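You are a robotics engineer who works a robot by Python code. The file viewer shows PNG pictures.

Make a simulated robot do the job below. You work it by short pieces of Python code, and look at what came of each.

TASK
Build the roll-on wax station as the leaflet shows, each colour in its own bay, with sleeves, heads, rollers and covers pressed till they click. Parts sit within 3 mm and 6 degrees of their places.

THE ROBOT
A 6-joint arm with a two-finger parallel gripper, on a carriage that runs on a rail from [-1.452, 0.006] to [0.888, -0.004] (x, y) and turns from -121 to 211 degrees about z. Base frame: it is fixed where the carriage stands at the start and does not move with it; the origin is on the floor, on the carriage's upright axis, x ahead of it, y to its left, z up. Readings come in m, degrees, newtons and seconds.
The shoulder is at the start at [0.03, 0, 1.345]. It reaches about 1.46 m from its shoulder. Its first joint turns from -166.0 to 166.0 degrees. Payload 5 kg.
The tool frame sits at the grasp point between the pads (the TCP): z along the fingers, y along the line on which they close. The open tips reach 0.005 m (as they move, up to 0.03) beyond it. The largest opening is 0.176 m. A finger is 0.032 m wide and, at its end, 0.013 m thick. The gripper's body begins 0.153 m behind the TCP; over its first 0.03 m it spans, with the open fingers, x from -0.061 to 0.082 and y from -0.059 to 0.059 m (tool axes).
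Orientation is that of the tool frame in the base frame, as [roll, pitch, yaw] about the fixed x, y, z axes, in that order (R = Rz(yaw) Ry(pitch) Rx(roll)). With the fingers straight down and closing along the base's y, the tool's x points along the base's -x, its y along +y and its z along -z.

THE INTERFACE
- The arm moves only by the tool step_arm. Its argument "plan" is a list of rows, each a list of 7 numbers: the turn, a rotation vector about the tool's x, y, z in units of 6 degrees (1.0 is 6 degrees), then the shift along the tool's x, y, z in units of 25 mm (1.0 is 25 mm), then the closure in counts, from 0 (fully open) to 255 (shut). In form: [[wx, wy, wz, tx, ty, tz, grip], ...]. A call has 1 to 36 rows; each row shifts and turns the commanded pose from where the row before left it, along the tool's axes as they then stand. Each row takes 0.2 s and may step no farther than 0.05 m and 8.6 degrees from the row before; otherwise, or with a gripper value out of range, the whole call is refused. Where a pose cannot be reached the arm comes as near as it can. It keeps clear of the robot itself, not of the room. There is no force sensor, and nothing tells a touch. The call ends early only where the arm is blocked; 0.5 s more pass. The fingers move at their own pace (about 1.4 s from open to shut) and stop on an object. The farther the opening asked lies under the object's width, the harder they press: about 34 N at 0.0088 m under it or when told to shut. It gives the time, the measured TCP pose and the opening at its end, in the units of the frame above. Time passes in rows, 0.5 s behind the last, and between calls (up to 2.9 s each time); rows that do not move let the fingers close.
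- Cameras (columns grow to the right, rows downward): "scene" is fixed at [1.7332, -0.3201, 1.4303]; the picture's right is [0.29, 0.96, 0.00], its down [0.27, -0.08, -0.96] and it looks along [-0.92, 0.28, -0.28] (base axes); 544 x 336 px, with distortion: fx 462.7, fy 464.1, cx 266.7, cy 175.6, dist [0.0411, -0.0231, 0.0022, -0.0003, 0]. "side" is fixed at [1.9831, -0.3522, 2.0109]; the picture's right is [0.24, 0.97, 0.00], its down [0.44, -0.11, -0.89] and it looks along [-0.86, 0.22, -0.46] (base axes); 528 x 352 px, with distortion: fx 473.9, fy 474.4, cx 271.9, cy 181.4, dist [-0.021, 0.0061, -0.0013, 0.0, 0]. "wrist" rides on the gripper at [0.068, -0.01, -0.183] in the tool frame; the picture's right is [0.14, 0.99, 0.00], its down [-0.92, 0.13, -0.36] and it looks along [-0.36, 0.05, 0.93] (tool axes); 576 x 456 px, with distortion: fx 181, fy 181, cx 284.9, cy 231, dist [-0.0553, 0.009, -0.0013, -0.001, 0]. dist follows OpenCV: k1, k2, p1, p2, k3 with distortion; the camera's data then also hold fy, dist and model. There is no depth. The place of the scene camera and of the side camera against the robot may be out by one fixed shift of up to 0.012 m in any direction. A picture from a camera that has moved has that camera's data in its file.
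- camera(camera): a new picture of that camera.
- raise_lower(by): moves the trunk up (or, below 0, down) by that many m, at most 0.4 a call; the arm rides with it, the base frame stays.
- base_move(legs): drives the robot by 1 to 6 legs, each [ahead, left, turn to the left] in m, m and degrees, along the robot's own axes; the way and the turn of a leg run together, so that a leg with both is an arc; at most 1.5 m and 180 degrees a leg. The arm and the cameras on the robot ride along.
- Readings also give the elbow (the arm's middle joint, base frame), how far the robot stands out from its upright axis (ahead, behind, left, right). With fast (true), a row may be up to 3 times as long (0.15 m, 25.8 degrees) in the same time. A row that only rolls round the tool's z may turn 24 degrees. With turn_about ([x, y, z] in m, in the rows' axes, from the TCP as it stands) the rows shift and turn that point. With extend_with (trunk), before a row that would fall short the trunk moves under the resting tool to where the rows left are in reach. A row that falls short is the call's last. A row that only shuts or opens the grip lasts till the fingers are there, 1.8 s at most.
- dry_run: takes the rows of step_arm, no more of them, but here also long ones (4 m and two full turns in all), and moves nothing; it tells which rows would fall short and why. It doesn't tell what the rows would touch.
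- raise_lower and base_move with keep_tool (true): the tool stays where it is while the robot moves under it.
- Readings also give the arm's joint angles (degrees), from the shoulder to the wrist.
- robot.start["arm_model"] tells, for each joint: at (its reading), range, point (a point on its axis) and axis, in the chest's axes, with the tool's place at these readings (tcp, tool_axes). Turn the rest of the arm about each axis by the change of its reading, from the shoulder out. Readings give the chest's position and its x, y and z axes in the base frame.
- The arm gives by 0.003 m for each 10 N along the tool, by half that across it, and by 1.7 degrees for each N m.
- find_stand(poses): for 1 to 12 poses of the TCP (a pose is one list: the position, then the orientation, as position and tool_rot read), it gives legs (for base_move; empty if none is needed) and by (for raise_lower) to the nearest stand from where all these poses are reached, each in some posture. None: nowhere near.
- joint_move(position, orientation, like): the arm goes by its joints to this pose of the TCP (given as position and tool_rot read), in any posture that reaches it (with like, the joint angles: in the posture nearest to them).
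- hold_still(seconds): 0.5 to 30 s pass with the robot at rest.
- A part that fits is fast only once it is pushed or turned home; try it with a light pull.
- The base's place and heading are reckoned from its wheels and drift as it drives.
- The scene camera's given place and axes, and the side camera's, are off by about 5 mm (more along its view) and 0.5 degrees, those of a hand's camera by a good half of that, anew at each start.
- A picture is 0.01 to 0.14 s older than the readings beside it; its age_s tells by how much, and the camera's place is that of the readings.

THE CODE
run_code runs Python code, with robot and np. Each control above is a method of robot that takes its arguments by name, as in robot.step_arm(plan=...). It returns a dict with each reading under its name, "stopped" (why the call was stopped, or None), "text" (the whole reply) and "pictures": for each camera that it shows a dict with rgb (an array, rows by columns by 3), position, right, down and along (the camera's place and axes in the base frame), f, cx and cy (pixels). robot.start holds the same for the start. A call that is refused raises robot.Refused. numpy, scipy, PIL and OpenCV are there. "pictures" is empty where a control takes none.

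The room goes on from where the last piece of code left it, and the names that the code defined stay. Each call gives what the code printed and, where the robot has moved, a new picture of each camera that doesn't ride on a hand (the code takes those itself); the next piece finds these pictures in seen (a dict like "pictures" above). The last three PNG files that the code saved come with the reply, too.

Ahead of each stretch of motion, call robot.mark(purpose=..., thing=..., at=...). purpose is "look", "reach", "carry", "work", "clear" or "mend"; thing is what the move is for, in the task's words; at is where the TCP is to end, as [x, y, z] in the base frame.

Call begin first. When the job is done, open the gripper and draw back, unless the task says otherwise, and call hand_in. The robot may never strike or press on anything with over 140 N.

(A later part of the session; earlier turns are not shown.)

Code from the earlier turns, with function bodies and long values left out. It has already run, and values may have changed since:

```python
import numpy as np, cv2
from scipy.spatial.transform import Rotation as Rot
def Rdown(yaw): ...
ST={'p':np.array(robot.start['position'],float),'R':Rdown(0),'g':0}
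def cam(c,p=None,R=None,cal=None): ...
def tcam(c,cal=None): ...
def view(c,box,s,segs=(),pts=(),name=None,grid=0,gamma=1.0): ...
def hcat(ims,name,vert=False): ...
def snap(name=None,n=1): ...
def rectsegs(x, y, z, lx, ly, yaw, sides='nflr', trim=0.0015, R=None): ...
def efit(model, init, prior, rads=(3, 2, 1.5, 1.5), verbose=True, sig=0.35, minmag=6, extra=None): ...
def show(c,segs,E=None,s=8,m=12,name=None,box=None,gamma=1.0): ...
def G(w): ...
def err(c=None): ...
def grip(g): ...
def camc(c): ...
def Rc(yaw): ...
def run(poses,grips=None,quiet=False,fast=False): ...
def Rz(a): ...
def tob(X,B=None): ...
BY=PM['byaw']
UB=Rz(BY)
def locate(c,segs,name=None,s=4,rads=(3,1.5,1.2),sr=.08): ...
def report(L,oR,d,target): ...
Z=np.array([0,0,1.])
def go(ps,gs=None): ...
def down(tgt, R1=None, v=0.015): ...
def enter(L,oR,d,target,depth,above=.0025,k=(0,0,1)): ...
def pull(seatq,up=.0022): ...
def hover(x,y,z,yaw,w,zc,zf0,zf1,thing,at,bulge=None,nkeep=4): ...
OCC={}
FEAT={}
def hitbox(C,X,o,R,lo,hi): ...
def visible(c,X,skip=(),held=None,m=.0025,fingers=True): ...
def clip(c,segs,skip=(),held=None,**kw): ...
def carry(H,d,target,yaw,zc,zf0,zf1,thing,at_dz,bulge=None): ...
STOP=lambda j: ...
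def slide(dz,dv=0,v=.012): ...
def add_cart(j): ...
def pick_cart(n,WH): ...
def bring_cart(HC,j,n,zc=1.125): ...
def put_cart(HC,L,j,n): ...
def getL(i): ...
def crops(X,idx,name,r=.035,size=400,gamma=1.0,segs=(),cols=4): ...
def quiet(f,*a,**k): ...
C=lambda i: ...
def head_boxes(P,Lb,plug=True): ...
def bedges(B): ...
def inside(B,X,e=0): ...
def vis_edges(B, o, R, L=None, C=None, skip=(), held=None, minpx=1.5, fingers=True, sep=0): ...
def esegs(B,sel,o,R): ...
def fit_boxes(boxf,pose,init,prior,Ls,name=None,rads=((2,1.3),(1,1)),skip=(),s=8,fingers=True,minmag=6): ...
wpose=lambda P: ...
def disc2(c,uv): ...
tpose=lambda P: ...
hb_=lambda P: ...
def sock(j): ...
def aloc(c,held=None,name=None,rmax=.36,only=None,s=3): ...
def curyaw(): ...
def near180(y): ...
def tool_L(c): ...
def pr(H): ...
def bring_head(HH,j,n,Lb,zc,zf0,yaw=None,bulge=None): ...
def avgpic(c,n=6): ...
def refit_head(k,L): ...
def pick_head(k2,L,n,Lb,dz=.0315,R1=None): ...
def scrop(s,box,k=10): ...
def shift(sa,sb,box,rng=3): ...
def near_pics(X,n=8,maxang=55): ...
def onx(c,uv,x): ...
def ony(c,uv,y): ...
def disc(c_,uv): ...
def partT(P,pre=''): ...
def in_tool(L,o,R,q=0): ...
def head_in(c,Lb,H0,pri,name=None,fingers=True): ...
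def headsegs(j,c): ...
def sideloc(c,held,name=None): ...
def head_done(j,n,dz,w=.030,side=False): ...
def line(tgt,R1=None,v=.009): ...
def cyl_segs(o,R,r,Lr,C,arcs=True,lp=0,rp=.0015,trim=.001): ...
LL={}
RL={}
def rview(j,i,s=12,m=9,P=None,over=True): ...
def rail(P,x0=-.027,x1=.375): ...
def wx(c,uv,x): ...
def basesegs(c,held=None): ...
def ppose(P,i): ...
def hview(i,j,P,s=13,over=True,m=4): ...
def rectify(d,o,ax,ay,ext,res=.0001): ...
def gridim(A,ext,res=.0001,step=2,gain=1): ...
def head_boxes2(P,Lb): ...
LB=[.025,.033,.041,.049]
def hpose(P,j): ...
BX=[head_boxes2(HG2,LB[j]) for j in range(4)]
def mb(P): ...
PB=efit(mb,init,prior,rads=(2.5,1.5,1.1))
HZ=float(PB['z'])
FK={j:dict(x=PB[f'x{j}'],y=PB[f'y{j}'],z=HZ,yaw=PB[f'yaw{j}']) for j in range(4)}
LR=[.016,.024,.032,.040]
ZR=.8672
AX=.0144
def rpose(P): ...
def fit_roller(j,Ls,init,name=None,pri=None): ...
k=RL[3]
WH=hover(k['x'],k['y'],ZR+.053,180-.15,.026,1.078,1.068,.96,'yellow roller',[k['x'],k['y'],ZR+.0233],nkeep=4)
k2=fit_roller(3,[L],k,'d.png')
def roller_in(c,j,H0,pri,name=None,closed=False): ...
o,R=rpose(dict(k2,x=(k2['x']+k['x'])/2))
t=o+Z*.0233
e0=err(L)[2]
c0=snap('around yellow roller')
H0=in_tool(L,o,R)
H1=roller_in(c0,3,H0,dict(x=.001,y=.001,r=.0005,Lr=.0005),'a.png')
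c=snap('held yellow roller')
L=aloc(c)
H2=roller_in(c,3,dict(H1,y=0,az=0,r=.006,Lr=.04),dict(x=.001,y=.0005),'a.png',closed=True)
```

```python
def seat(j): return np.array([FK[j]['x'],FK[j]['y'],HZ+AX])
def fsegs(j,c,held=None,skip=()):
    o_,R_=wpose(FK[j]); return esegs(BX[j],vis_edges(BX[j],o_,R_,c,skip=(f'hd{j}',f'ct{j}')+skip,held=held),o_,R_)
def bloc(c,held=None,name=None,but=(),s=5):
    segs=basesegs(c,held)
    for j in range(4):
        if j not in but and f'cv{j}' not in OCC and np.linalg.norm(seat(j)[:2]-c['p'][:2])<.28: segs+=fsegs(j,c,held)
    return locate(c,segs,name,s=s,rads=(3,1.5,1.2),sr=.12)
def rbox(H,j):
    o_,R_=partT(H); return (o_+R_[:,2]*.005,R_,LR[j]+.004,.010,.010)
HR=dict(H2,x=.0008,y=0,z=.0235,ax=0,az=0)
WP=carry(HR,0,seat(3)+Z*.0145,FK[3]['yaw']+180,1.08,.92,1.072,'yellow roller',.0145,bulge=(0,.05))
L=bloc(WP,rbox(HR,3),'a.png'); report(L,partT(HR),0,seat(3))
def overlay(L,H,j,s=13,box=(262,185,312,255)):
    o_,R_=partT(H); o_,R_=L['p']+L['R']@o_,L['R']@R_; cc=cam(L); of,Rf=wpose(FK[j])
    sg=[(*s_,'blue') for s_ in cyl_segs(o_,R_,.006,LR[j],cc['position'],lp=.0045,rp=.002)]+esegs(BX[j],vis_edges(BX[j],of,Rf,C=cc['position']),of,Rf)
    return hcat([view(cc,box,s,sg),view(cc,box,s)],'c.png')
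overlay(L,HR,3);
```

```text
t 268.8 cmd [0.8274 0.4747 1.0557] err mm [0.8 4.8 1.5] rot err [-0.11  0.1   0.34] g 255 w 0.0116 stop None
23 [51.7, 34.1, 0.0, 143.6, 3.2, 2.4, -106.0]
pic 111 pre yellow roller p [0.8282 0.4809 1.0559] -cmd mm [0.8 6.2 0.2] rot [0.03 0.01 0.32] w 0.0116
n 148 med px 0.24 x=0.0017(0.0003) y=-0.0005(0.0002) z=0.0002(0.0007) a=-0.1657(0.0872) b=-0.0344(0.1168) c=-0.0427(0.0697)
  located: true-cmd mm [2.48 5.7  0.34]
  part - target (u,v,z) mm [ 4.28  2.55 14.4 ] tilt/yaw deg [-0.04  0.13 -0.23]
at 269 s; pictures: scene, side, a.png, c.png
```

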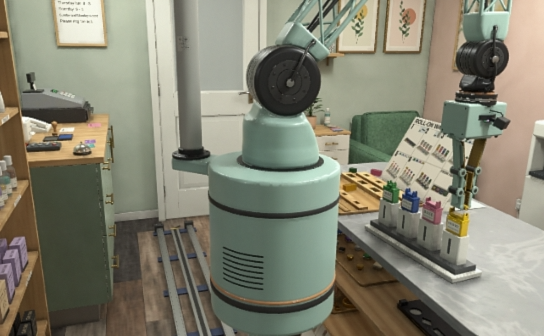

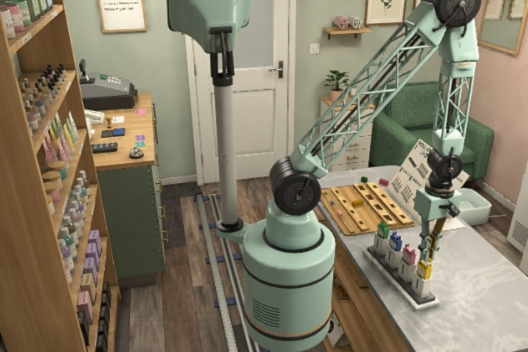

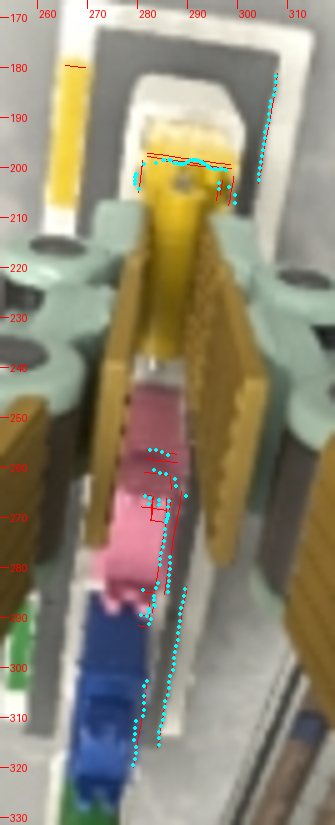

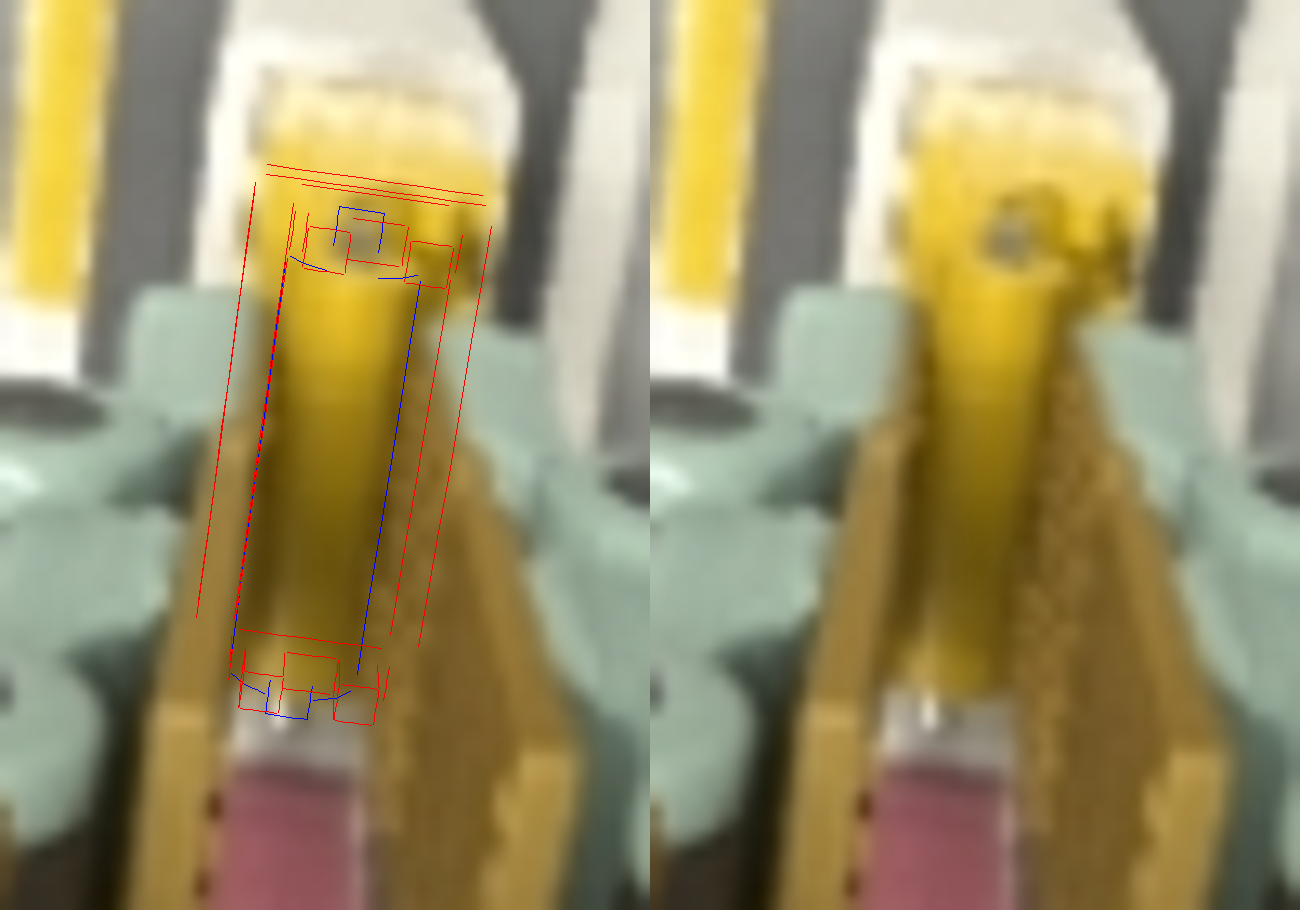

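```python
def basesegs(c,held=None):
    Cc=tob(cam(c)['position'])[0]; ob,_,lx,ly,_=OCC['base']; segs=[]
    for n,sg in FEAT.items():
        if n.startswith('lab') or n=='base': segs+=clip(c,sg,(n,'base'),held)
        elif n.startswith('sl') and Cc[1]<-.04: segs+=clip(c,sg[4:],(n,),held)
    return segs+clip(c,rectsegs(*ob,lx,ly,BY,'fn'),('base',),held)
print(np.round(tob(np.array([s_[0] for s_ in FEAT['lab3']])),4),np.round(tob(np.array([s_[1] for s_ in FEAT['lab3']])),4))
sg=basesegs(WP,rbox(HR,3)); L1=locate(WP,sg,None,rads=(4,2,1.2),sr=.12); report(L1,partT(HR),0,seat(3))
ob,_,lx,ly,_=OCC['base']; allsg=[s_ for n in FEAT if n.startswith('lab') for s_ in FEAT[n]]+list(FEAT['base'])+rectsegs(*ob,lx,ly,BY)
for j in range(4):
    of,Rf=wpose(FK[j]); allsg+=[(*s_,'blue') for s_ in esegs(BX[j],vis_edges(BX[j],of,Rf,C=cam(L1)['position']),of,Rf)]
o_,R_,lx,ly,h=OCC['sl3']; allsg+=[(*s_,'green') for s_ in rectsegs(*o_,lx,ly,BY)+rectsegs(*(o_-Z*.075),lx,ly,BY,'f')]
hcat([view(cam(L1),(252,160,322,335),7,allsg),view(cam(L1),(252,160,322,335),7)],'a.png');
```

```text
[[ 0.2342  0.0387 -0.0158]
 [ 0.2942  0.0387 -0.0158]] [[ 0.2342  0.0467 -0.0158]
 [ 0.2942  0.0467 -0.0158]]
n 76 med px 0.11 x=-0.0018(0.0004) y=-0.0015(0.0004) z=0.0003(0.0010) a=-0.0637(0.1130) b=0.0659(0.1128) c=-0.0603(0.0726)
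  located: true-cmd mm [-1.05  4.72  0.46]
  part - target (u,v,z) mm [ 0.62  2.   14.52] tilt/yaw deg [ 0.07  0.22 -0.25]
at 269 s; pictures: a.png
```

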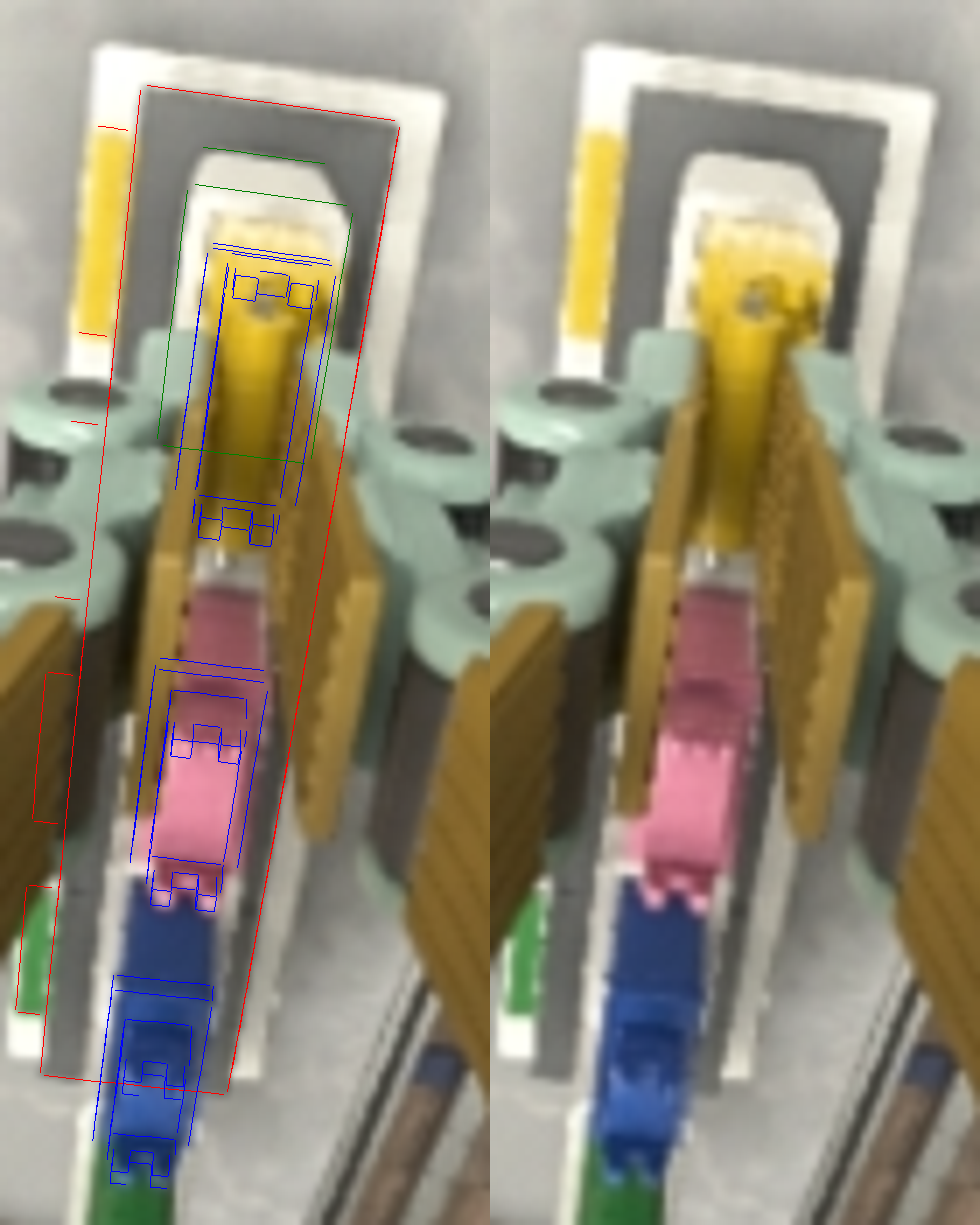

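```python
def pvis(c,X,m=.0006):
    # finger outline, tight
    cc=cam(c); C=cc['position']; w=c['w']/2; ok=np.ones(len(X),bool)
    for sy in(-1,1):
        for (y0,y1,z0,z1,hx) in [(w-m,w+.014,-.02,.027,.017),(w-m,w+.03,-.085,-.01,.020),(w+.012,max(w+.04,.06),-.16,-.07,.020)]:
            ok&=~hitbox(C,X,c['p'],c['R'],np.array([-hx,min(sy*y0,sy*y1),z0]),np.array([hx,max(sy*y0,sy*y1),z1]))
    return ok
def fsegs2(j,c,held=None,zmin=-1):
    o_,R_=wpose(FK[j]); sg=esegs(BX[j],vis_edges(BX[j],o_,R_,c,skip=(f'hd{j}',f'ct{j}'),held=held,fingers=False),o_,R_)
    return [s_ for s_ in sg if pvis(c,np.array([s_[0]*.8+s_[1]*.2,s_[0]*.2+s_[1]*.8])).all() and min(s_[0][2],s_[1][2])>HZ+zmin]
def bloc(c,held=None,name=None,but=(),s=6):
    L1=locate(c,basesegs(c,held),None,rads=(4,2,1.2),sr=.12); segs=basesegs(L1,held)
    for j in range(4):
        if j not in but and f'cv{j}' not in OCC and np.linalg.norm(seat(j)[:2]-c['p'][:2])<.28: segs+=fsegs2(j,L1,held)
    return locate(L1,segs,name,s=s,rads=(1.5,1.2,1.1),sr=.12)
L=bloc(WP,rbox(HR,3),'a.png'); report(L,partT(HR),0,seat(3)); overlay(L,HR,3);
H3=roller_in(WP,3,HR,dict(x=.001,y=.0003),'b.png',closed=True); pr(H3)
```

```text
n 76 med px 0.11 x=-0.0018(0.0004) y=-0.0015(0.0004) z=0.0003(0.0010) a=-0.0637(0.1130) b=0.0659(0.1128) c=-0.0603(0.0726)
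  located: true-cmd mm [-1.05  4.72  0.46]
n 319 med px 0.2 x=-0.0003(0.0002) y=0.0007(0.0002) z=0.0002(0.0003) a=-0.1728(0.0787) b=-0.0527(0.0798) c=-0.0589(0.0623)
  located: true-cmd mm [-1.35  5.42  0.71]
  part - target (u,v,z) mm [ 0.41  2.65 14.77] tilt/yaw deg [-0.11  0.19 -0.3 ]
n 15 med px 0.11 x=0.0006(0.0002) y=0.0001(0.0003)
  in tool {'x': 0.58, 'y': 0.09, 'z': 23.5, 'ax': 0.0, 'ay': -0.15, 'az': 0.0}
at 269 s; pictures: a.png, c.png, b.png
```

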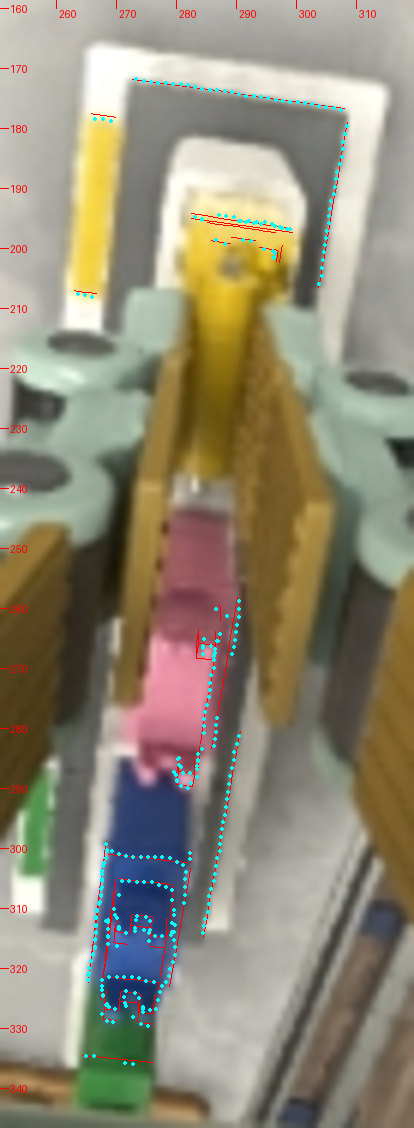

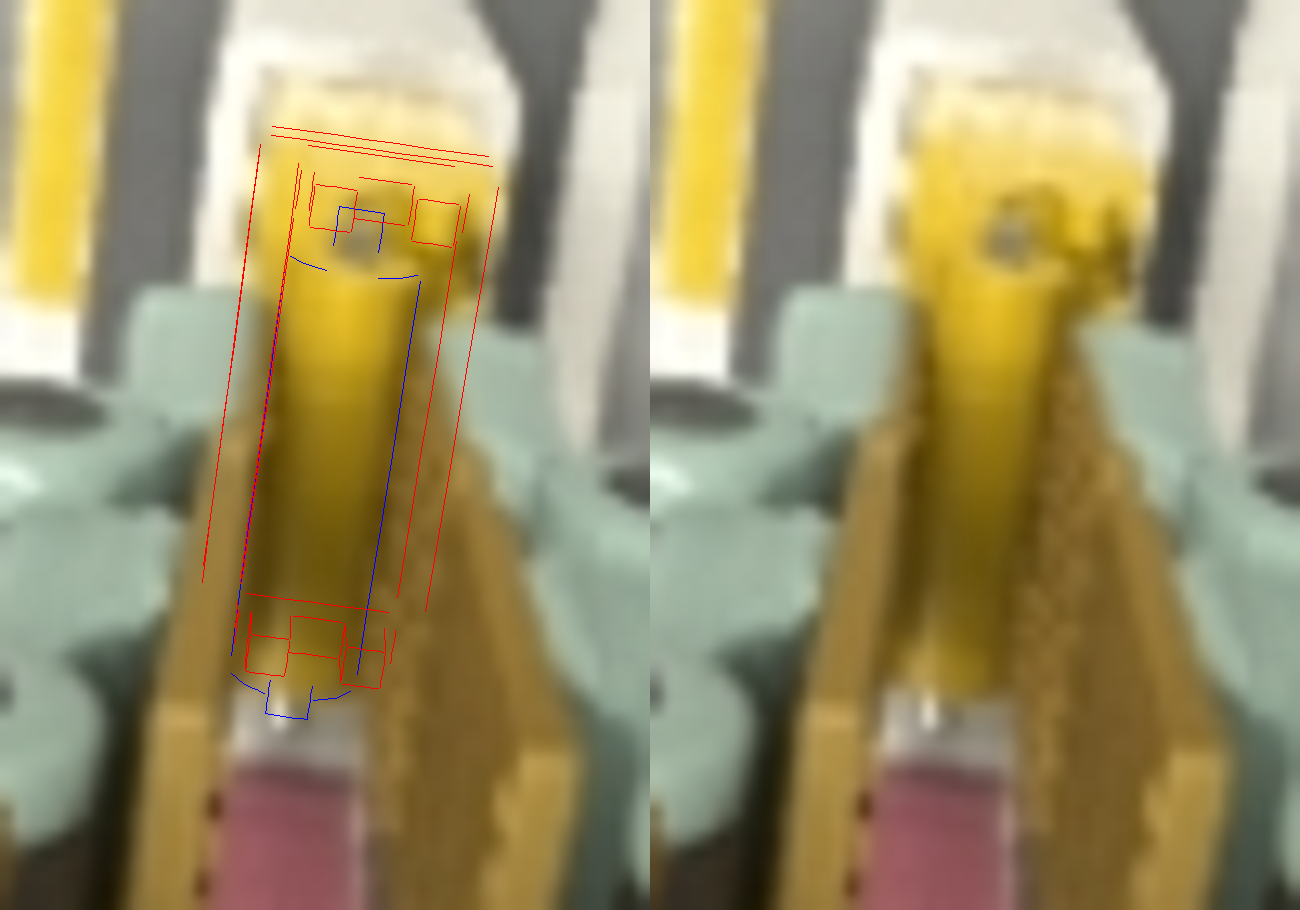

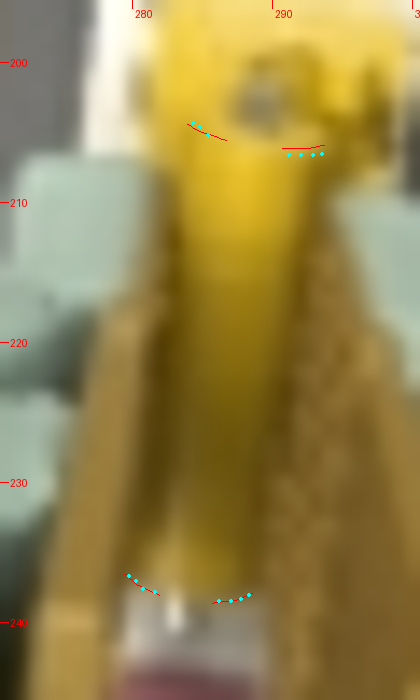

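```python
HR['x']=.0007; e0=err(L)[2]
robot.mark(purpose='carry',thing='yellow roller',at=list(map(float,seat(3)+Z*.0235)))
enter(L,partT(HR),0,seat(3),-.006,above=.0125)
c=snap('yellow roller entered'); L=bloc(c,rbox(HR,3)); report(L,partT(HR),0,seat(3)); print('resist',(err(L)[2]-e0)*1e3); overlay(L,HR,3)
H3=roller_in(c,3,HR,dict(x=.001,y=.0003),closed=True); pr(H3)
s0=robot.camera(camera='scene')['pictures']['scene']; scrop(s0,(438,190,482,235),16).save('b.png')
```

```text
part - target (u,v,z) mm [0.31 2.65 2.27] tilt/yaw deg [-0.11  0.19 -0.3 ]
t 270.2 cmd [0.8274 0.472  1.0469] err mm [-1.2  4.1  0.7] rot err [-0.3  -0.02  0.53] g 255 w 0.0116 stop None
pic 112 yellow roller entered p [0.8263 0.477  1.0472] -cmd mm [-1.1  4.9  0.3] rot [-0.04 -0.05  0.37] w 0.0116
n 85 med px 0.11 x=-0.0010(0.0004) y=-0.0011(0.0004) z=0.0002(0.0010) a=-0.0484(0.1136) b=0.0414(0.1134) c=0.0334(0.0697)
  located: true-cmd mm [-2.12  3.79  0.49]
n 287 med px 0.2 x=0.0000(0.0002) y=0.0004(0.0002) z=0.0015(0.0003) a=-0.0946(0.0751) b=0.0226(0.0793) c=-0.0733(0.0602)
  located: true-cmd mm [-2.09  4.22  1.96]
  part - target (u,v,z) mm [-0.86 -1.1   7.24] tilt/yaw deg [-0.08  0.18  0.14]
resist 1.2443362279397352
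n 10 med px 0.17 x=0.0004(0.0003) y=0.0000(0.0003)
  in tool {'x': 0.44, 'y': 0.04, 'z': 23.5, 'ax': 0.0, 'ay': -0.15, 'az': 0.0}
at 270 s; pictures: scene, side, c.png, b.png
```

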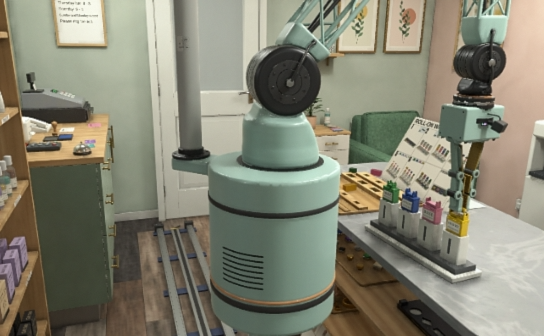

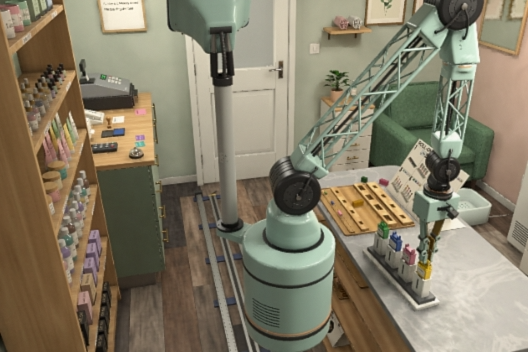

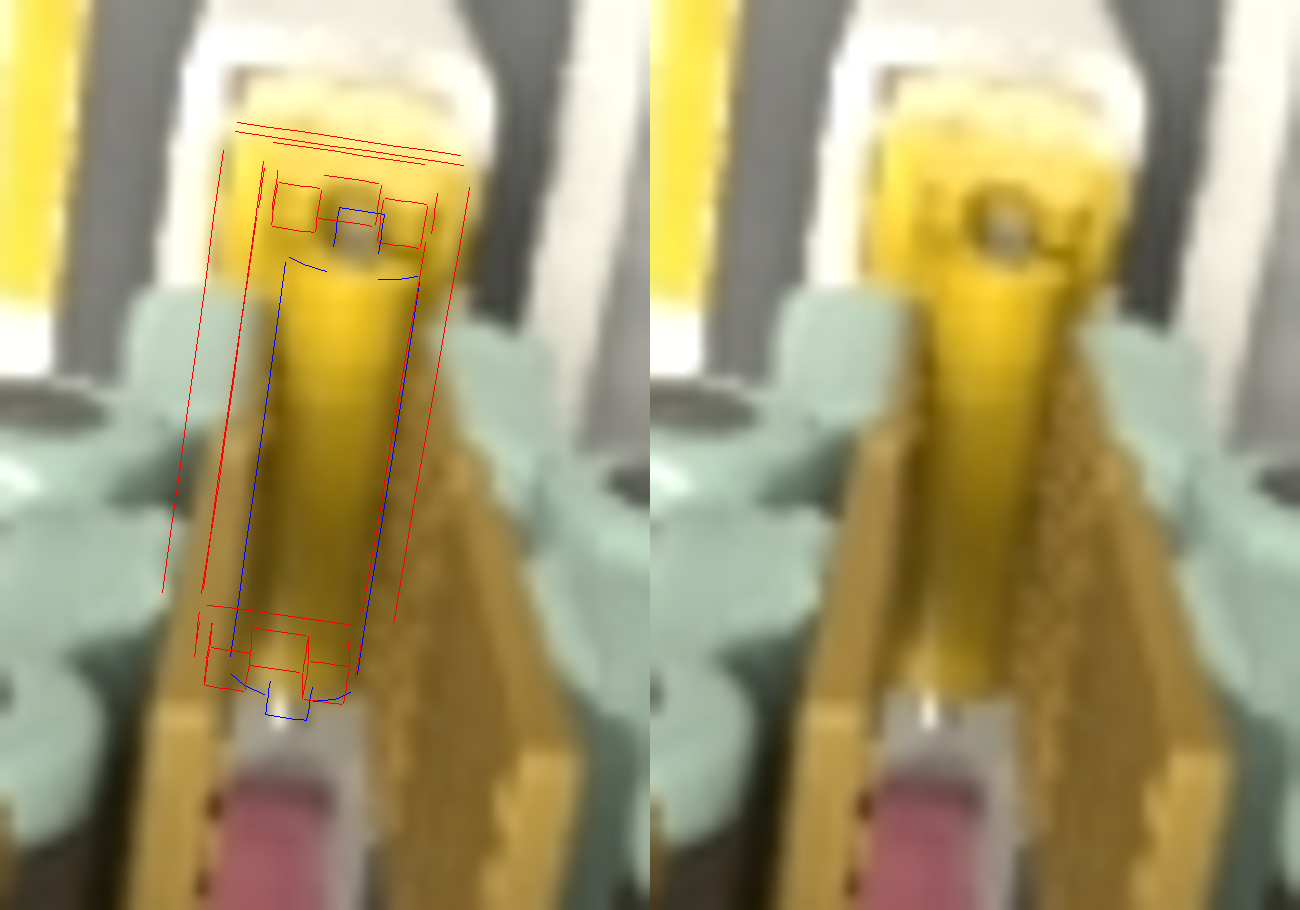

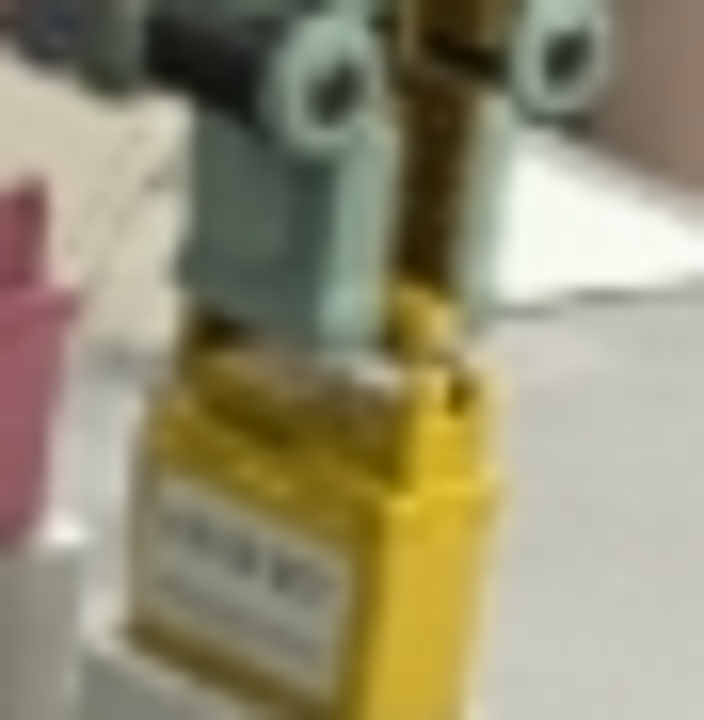

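```python
q=ST['p'].copy()+UB@np.array([.0006,.001,0]); Q=ST['R'].copy()
run([(q,Q),(q-Z*.0025,Q),(q-Z*.0052,Q)])
c=snap('yellow roller in slot'); L=bloc(c,rbox(HR,3)); report(L,partT(HR),0,seat(3)); print('resist',(err(L)[2]-e0)*1e3); overlay(L,HR,3)
H3=roller_in(c,3,HR,dict(x=.001,y=.0003),closed=True); pr(H3)
s1=robot.camera(camera='scene')['pictures']['scene']; hcat([scrop(s0,(438,190,482,235),16),scrop(s1,(438,190,482,235),16)],'b.png'); print(shift(s0,s1,(448,192,468,210)),shift(s0,s1,(448,220,459,232)))
```

```text
t 271.1 cmd [0.8279 0.4731 1.0417] err mm [-0.9  4.8  0.3] rot err [-0.29 -0.12  0.53] g 255 w 0.0116 stop None
pic 113 yellow roller in slot p [0.8282 0.4778 1.0421] -cmd mm [0.3 4.7 0.3] rot [-0.05 -0.11  0.42] w 0.0116
n 85 med px 0.12 x=-0.0020(0.0004) y=-0.0006(0.0004) z=0.0002(0.0010) a=-0.0253(0.1139) b=0.0744(0.1137) c=0.0188(0.0687)
  located: true-cmd mm [-1.66  4.04  0.51]
n 308 med px 0.2 x=-0.0004(0.0002) y=0.0004(0.0002) z=0.0003(0.0003) a=-0.1182(0.0744) b=-0.0575(0.0827) c=-0.0442(0.0587)
  located: true-cmd mm [-2.04  4.48  0.8 ]
  part - target (u,v,z) mm [-0.14  0.14  0.89] tilt/yaw deg [-0.1   0.07  0.2 ]
resist 0.08753570072794759
n 15 med px 0.34 x=0.0007(0.0003) y=0.0001(0.0003)
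  in tool {'x': 0.72, 'y': 0.08, 'z': 23.5, 'ax': 0.0, 'ay': -0.15, 'az': 0.0}
[0.3349 2.5255 1.0094] [ 0.0164 -0.0265  1.0015]
at 271 s; pictures: scene, side, c.png, b.png
```

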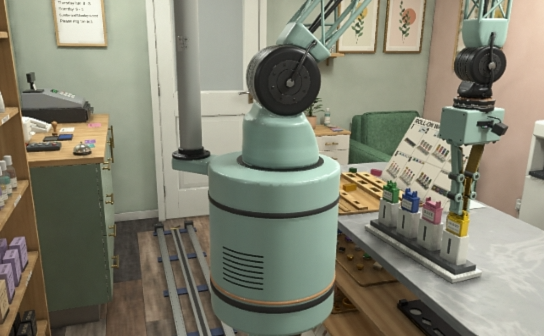

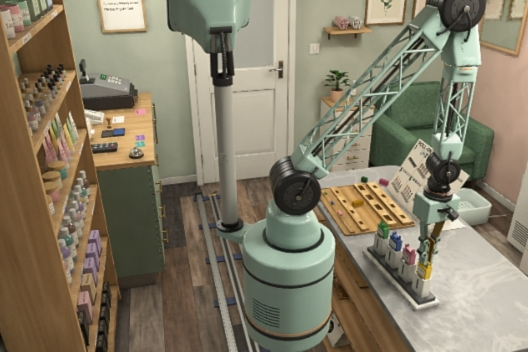

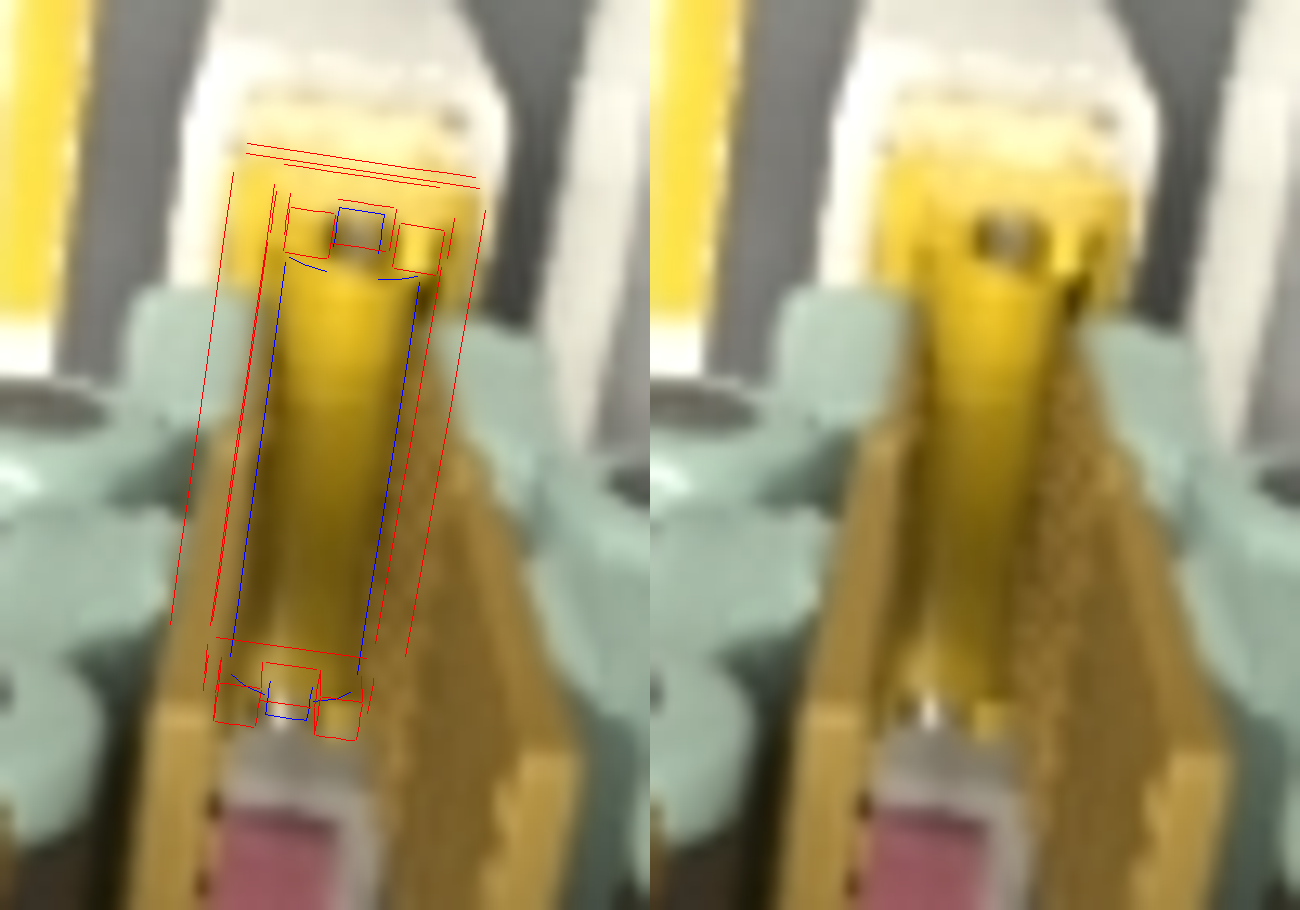

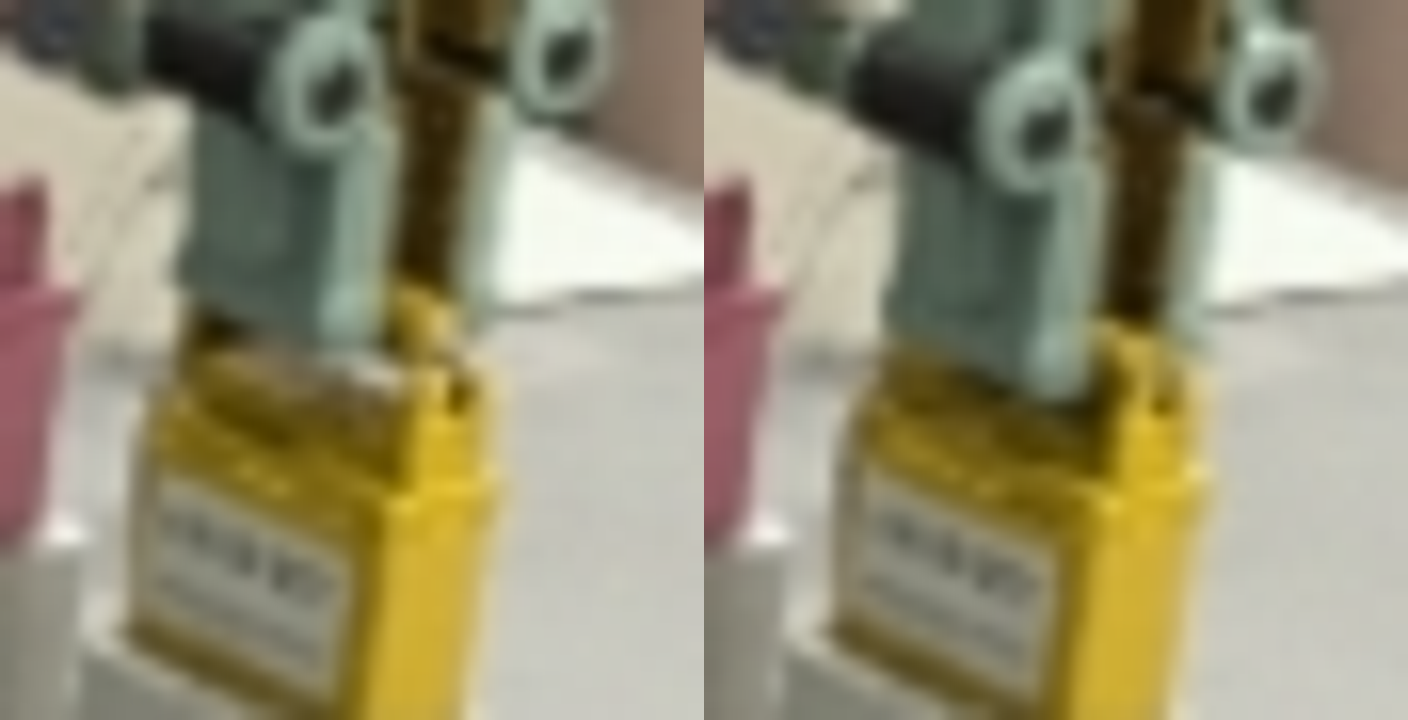

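```python
LABEL={0:(383,189,393,200),1:(401,198,412,209),2:(424,210,435,221),3:(448,220,459,232)}
def press_pull(j,H,togo,over,thing,fbox,held,up=.005,dirn=None,lat=(0,0),n=3):
    robot.mark(purpose='work',thing=thing,at=list(map(float,ST['p']-Z*togo)))
    q=ST['p'].copy()+UB@np.array([*lat,0]); Q=ST['R'].copy(); dirn=-Z if dirn is None else dirn; seatq=q-Z*togo; end=seatq+dirn*over
    run([(q+(end-q)*min(i/n,1),Q) for i in range(1,n+2)])
    c=snap(thing+' pressed'); L=bloc(c,held,but=(j,)); report(L,partT(H),0,seat(j)); print('resist',(err(L)[2]-e0)*1e3)
    s0=robot.camera(camera='scene')['pictures']['scene']
    pull(seatq,up)
    c1=snap(thing+' pulled'); L1=bloc(c1,held,but=(j,)); report(L1,partT(H),0,seat(j)); print('resist',(err(L1)[2]-e0)*1e3)
    s1=robot.camera(camera='scene')['pictures']['scene']; b=LABEL[j]; box=(b[0]-14,b[1]-32,b[0]+32,b[1]+22)
    hcat([scrop(s0,box,14),scrop(s1,box,14)],'a.png'); hcat([view(c,(262,185,312,255),12),view(c1,(262,185,312,255),12)],'b.png')
    print('label',shift(s0,s1,LABEL[j]),'finger',shift(s0,s1,fbox)); return c,c1,L,L1,seatq
c,c1,Lp,L,seatq=press_pull(3,HR,.0009,.008,'yellow roller',(448,192,468,210),rbox(HR,3))
for c_ in(c,c1): pr(roller_in(c_,3,HR,dict(x=.001,y=.0003),closed=True))
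```

```text
t 271.9 cmd [0.8279 0.4731 1.0328] err mm [-0.9  4.4  6.3] rot err [-0.19 -0.11  0.53] g 255 w 0.0116 stop None
pic 114 yellow roller pressed p [0.8274 0.4766 1.0394] -cmd mm [-0.5  3.5  6.6] rot [ 0.07 -0.11  0.53] w 0.0116
n 85 med px 0.1 x=-0.0014(0.0004) y=0.0001(0.0004) z=0.0000(0.0010) a=0.0086(0.1141) b=0.0344(0.1139) c=-0.1036(0.0684)
  located: true-cmd mm [-1.83  3.68  6.64]
n 264 med px 0.18 x=-0.0000(0.0003) y=0.0007(0.0002) z=0.0010(0.0003) a=-0.1715(0.0761) b=0.0136(0.1012) c=-0.0773(0.0632)
  located: true-cmd mm [-1.84  4.43  7.66]
  part - target (u,v,z) mm [ 0.05  0.11 -1.16] tilt/yaw deg [0.   0.09 0.15]
resist 6.942625570488081
t 273.1 cmd [0.8279 0.4731 1.0458] err mm [-0.6  4.3 -1.3] rot err [-0.19 -0.11  0.53] g 255 w 0.0116 stop None
pic 115 yellow roller pulled p [0.8264 0.4779 1.0454] -cmd mm [-1.5  4.8 -0.4] rot [ 0.04 -0.1   0.56] w 0.0116
n 84 med px 0.1 x=-0.0007(0.0004) y=-0.0012(0.0004) z=0.0002(0.0010) a=-0.0477(0.1137) b=0.0146(0.1135) c=-0.0645(0.0694)
  located: true-cmd mm [-2.17  3.63 -0.19]
n 267 med px 0.18 x=0.0000(0.0003) y=0.0005(0.0002) z=0.0005(0.0003) a=-0.1486(0.0756) b=0.0047(0.0986) c=-0.0927(0.0624)
  located: true-cmd mm [-2.15  4.12  0.29]
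  part - target (u,v,z) mm [-0.29 -0.19  4.47] tilt/yaw deg [-0.06  0.09  0.21]
resist -0.42867717680827866
label [ 0.1812 -1.9278  0.9902] finger [ 0.2843 -2.1969  1.0085]
n 14 med px 0.33 x=0.0009(0.0003) y=0.0001(0.0003)
  in tool {'x': 0.9, 'y': 0.06, 'z': 23.5, 'ax': 0.0, 'ay': -0.15, 'az': 0.0}
n 14 med px 0.28 x=0.0009(0.0003) y=0.0001(0.0003)
  in tool {'x': 0.93, 'y': 0.06, 'z': 23.5, 'ax': 0.0, 'ay': -0.15, 'az': 0.0}
at 273 s; pictures: scene, side, a.png, b.png
```

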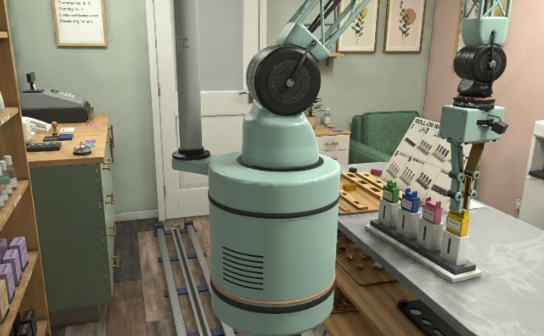

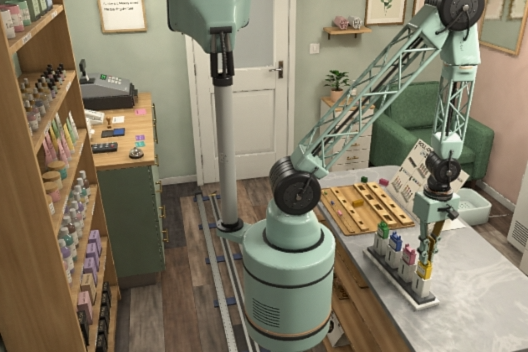

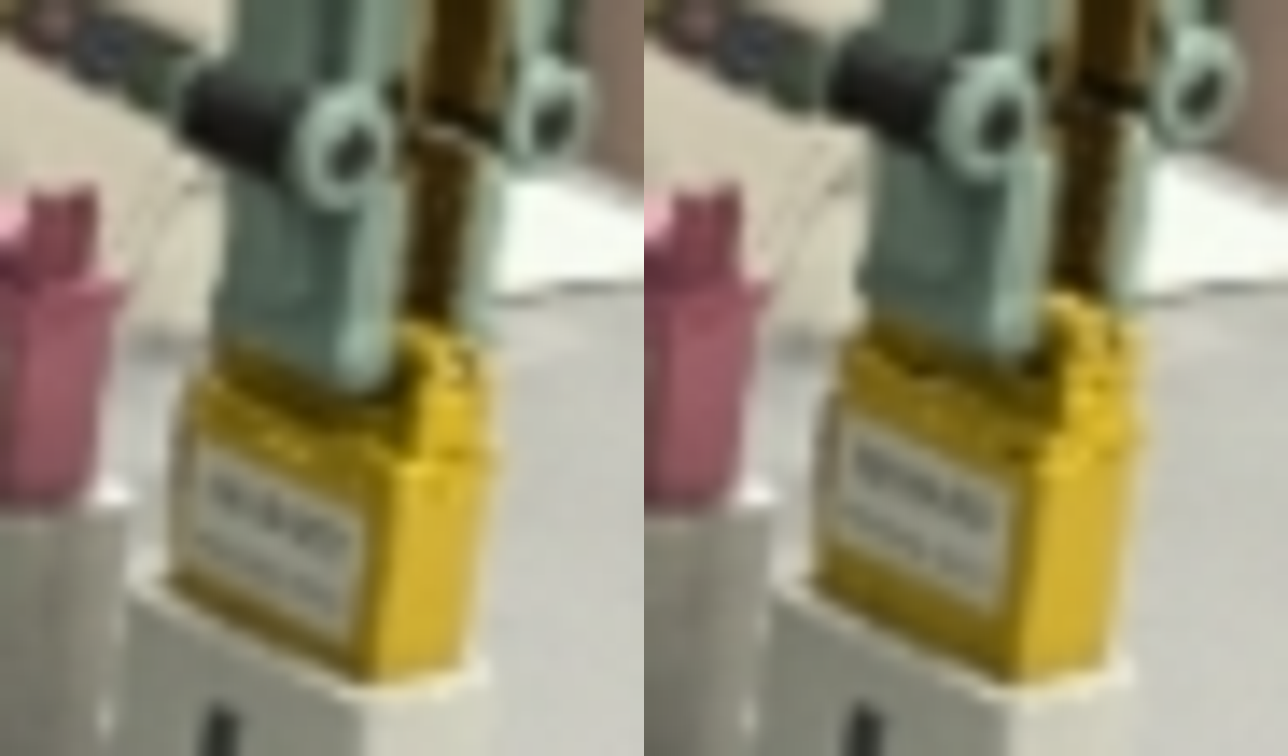

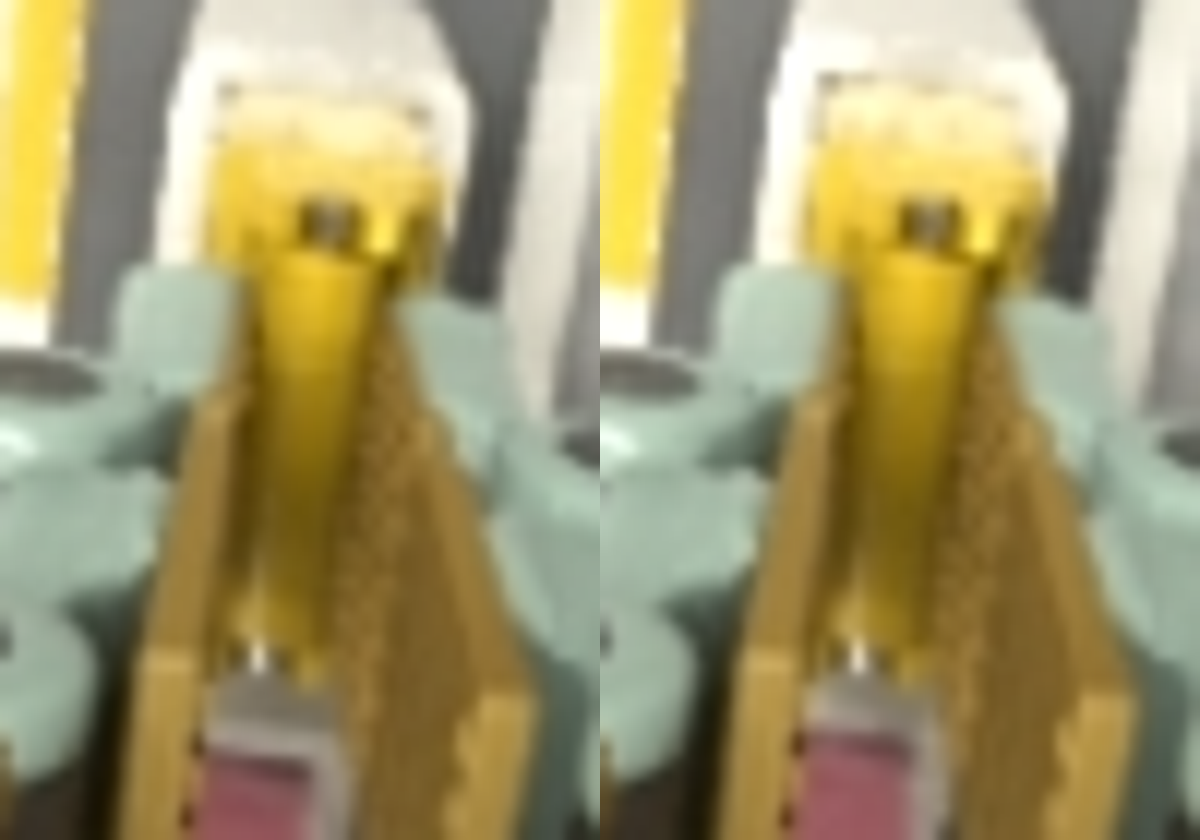

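```python
AX=.0138
def part_done(j,thing,dz,w):
    q=ST['p']-Z*dz; robot.mark(purpose='clear',thing=thing,at=[float(q[0]),float(q[1]),1.078])
    run([(ST['p']-Z*dz*.6,ST['R'].copy()),(q,ST['R'].copy()),(q,ST['R'].copy())],[255,255,G(w)]); return snap('rel '+thing)
c=part_done(3,'yellow roller',.0052,.026); L=bloc(c,but=(3,))
OCC['hd3']=(np.array([FK[3]['x'],FK[3]['y'],HZ+.02]),UB,LB[3],.016,.02)
view(c,(262,185,312,255),12,name='a.png')
def Rlean(yaw,al): return Rz(yaw)@Rot.from_euler('y',-al,degrees=True).as_matrix()@Rdown(180)
TIP=np.array([-.016,0,.0258])
def lean_tcp(o,yaw,al,u0,d): return o+Rz(yaw)@[u0,0,-d]-Rlean(yaw,al)@TIP
print(np.round(Rlean(0,35),3),lean_tcp(np.zeros(3),0,35,-.0011,.003))
for j,al in((2,35),(1,40),(0,45)):
    R_=Rlean(BY,al); p_=lean_tcp(seat(j),BY,al,0,.003); rp=np.degrees(Rot.from_matrix(R_).as_euler('xyz'))
    R2=Rlean(0,al); p2=lean_tcp(np.array([RL[j]['x'],RL[j]['y'],ZR]),0,al,0,.003)
    print(j,robot.find_stand(poses=[[*p_,*rp],[*(p_+Z*.06),*rp],[*p2,*np.degrees(Rot.from_matrix(R2).as_euler('xyz'))]])['text'])
```

```text
t 274.3 cmd [0.8279 0.4731 1.0406] err mm [-0.1  5.6  0.5] rot err [-0.29 -0.12  0.53] g 217.0 w 0.0265 stop None
pic 116 rel yellow roller p [0.8268 0.4776 1.0396] -cmd mm [-1.1  4.4 -1. ] rot [-0.08 -0.01  0.52] w 0.0265
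n 109 med px 0.11 x=-0.0008(0.0004) y=-0.0004(0.0004) z=0.0001(0.0010) a=-0.0156(0.1140) b=0.0161(0.1138) c=-0.0612(0.0687)
  located: true-cmd mm [-1.86  4.01 -0.95]
n 421 med px 0.19 x=0.0002(0.0003) y=0.0007(0.0002) z=0.0018(0.0003) a=-0.1485(0.0653) b=0.0416(0.0896) c=-0.0420(0.0579)
  located: true-cmd mm [-1.71  4.76  0.88]
[[ 0.819 -0.     0.574]
 [-0.    -1.     0.   ]
 [ 0.574 -0.    -0.819]] [-0.0028 -0.      0.0273]
2 legs: []
by: 0.0
1 legs: [[0.0736, 0.0739, 0.0]]
by: 0.0
0 legs: [[0.1487, 0.1488, 0.0]]
by: 0.0
at 274 s; pictures: scene, side, a.png
```

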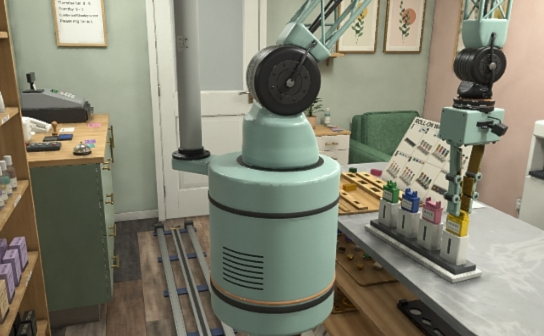

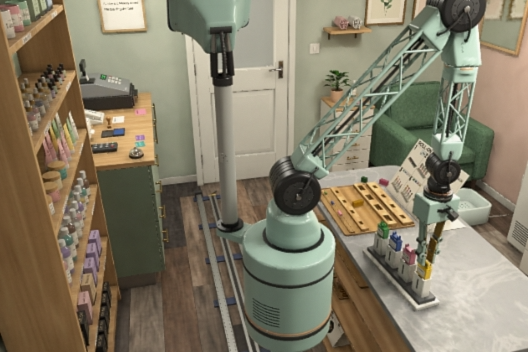

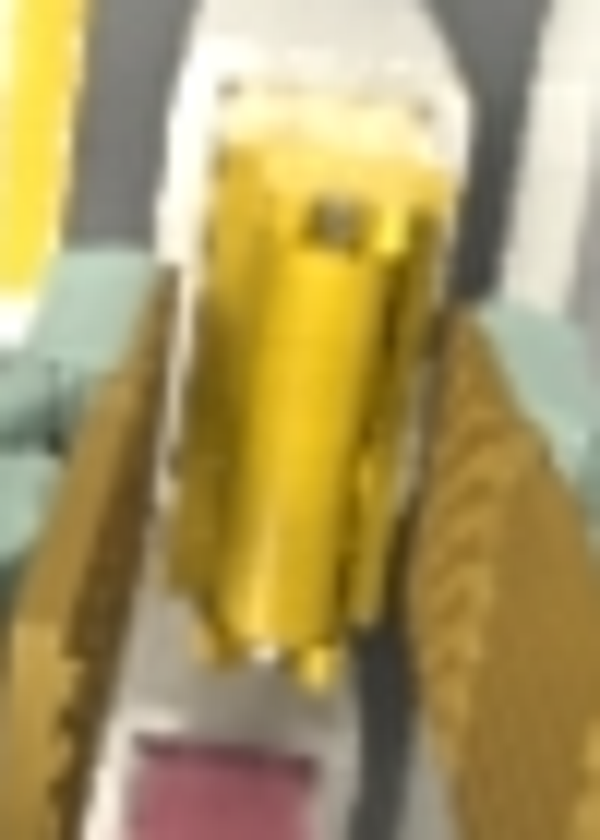

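```python
am=robot.start['arm_model']; print(am); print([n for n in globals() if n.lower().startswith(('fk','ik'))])
```

```text
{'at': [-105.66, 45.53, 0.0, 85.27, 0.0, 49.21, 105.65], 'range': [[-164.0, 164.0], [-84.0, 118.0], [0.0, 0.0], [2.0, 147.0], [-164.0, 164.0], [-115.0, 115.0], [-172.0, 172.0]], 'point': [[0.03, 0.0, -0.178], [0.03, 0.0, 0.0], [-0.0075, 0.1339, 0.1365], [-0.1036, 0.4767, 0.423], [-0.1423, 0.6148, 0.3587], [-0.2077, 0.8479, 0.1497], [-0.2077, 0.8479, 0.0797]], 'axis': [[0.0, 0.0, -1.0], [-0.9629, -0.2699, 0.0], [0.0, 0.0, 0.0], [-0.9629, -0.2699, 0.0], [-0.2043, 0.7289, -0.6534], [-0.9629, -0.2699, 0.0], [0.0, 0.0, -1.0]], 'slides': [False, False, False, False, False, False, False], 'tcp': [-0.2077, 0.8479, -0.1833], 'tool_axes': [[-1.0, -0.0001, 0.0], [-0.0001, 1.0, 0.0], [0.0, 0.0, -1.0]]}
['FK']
at 274 s; pictures: none, as the robot has not moved
```

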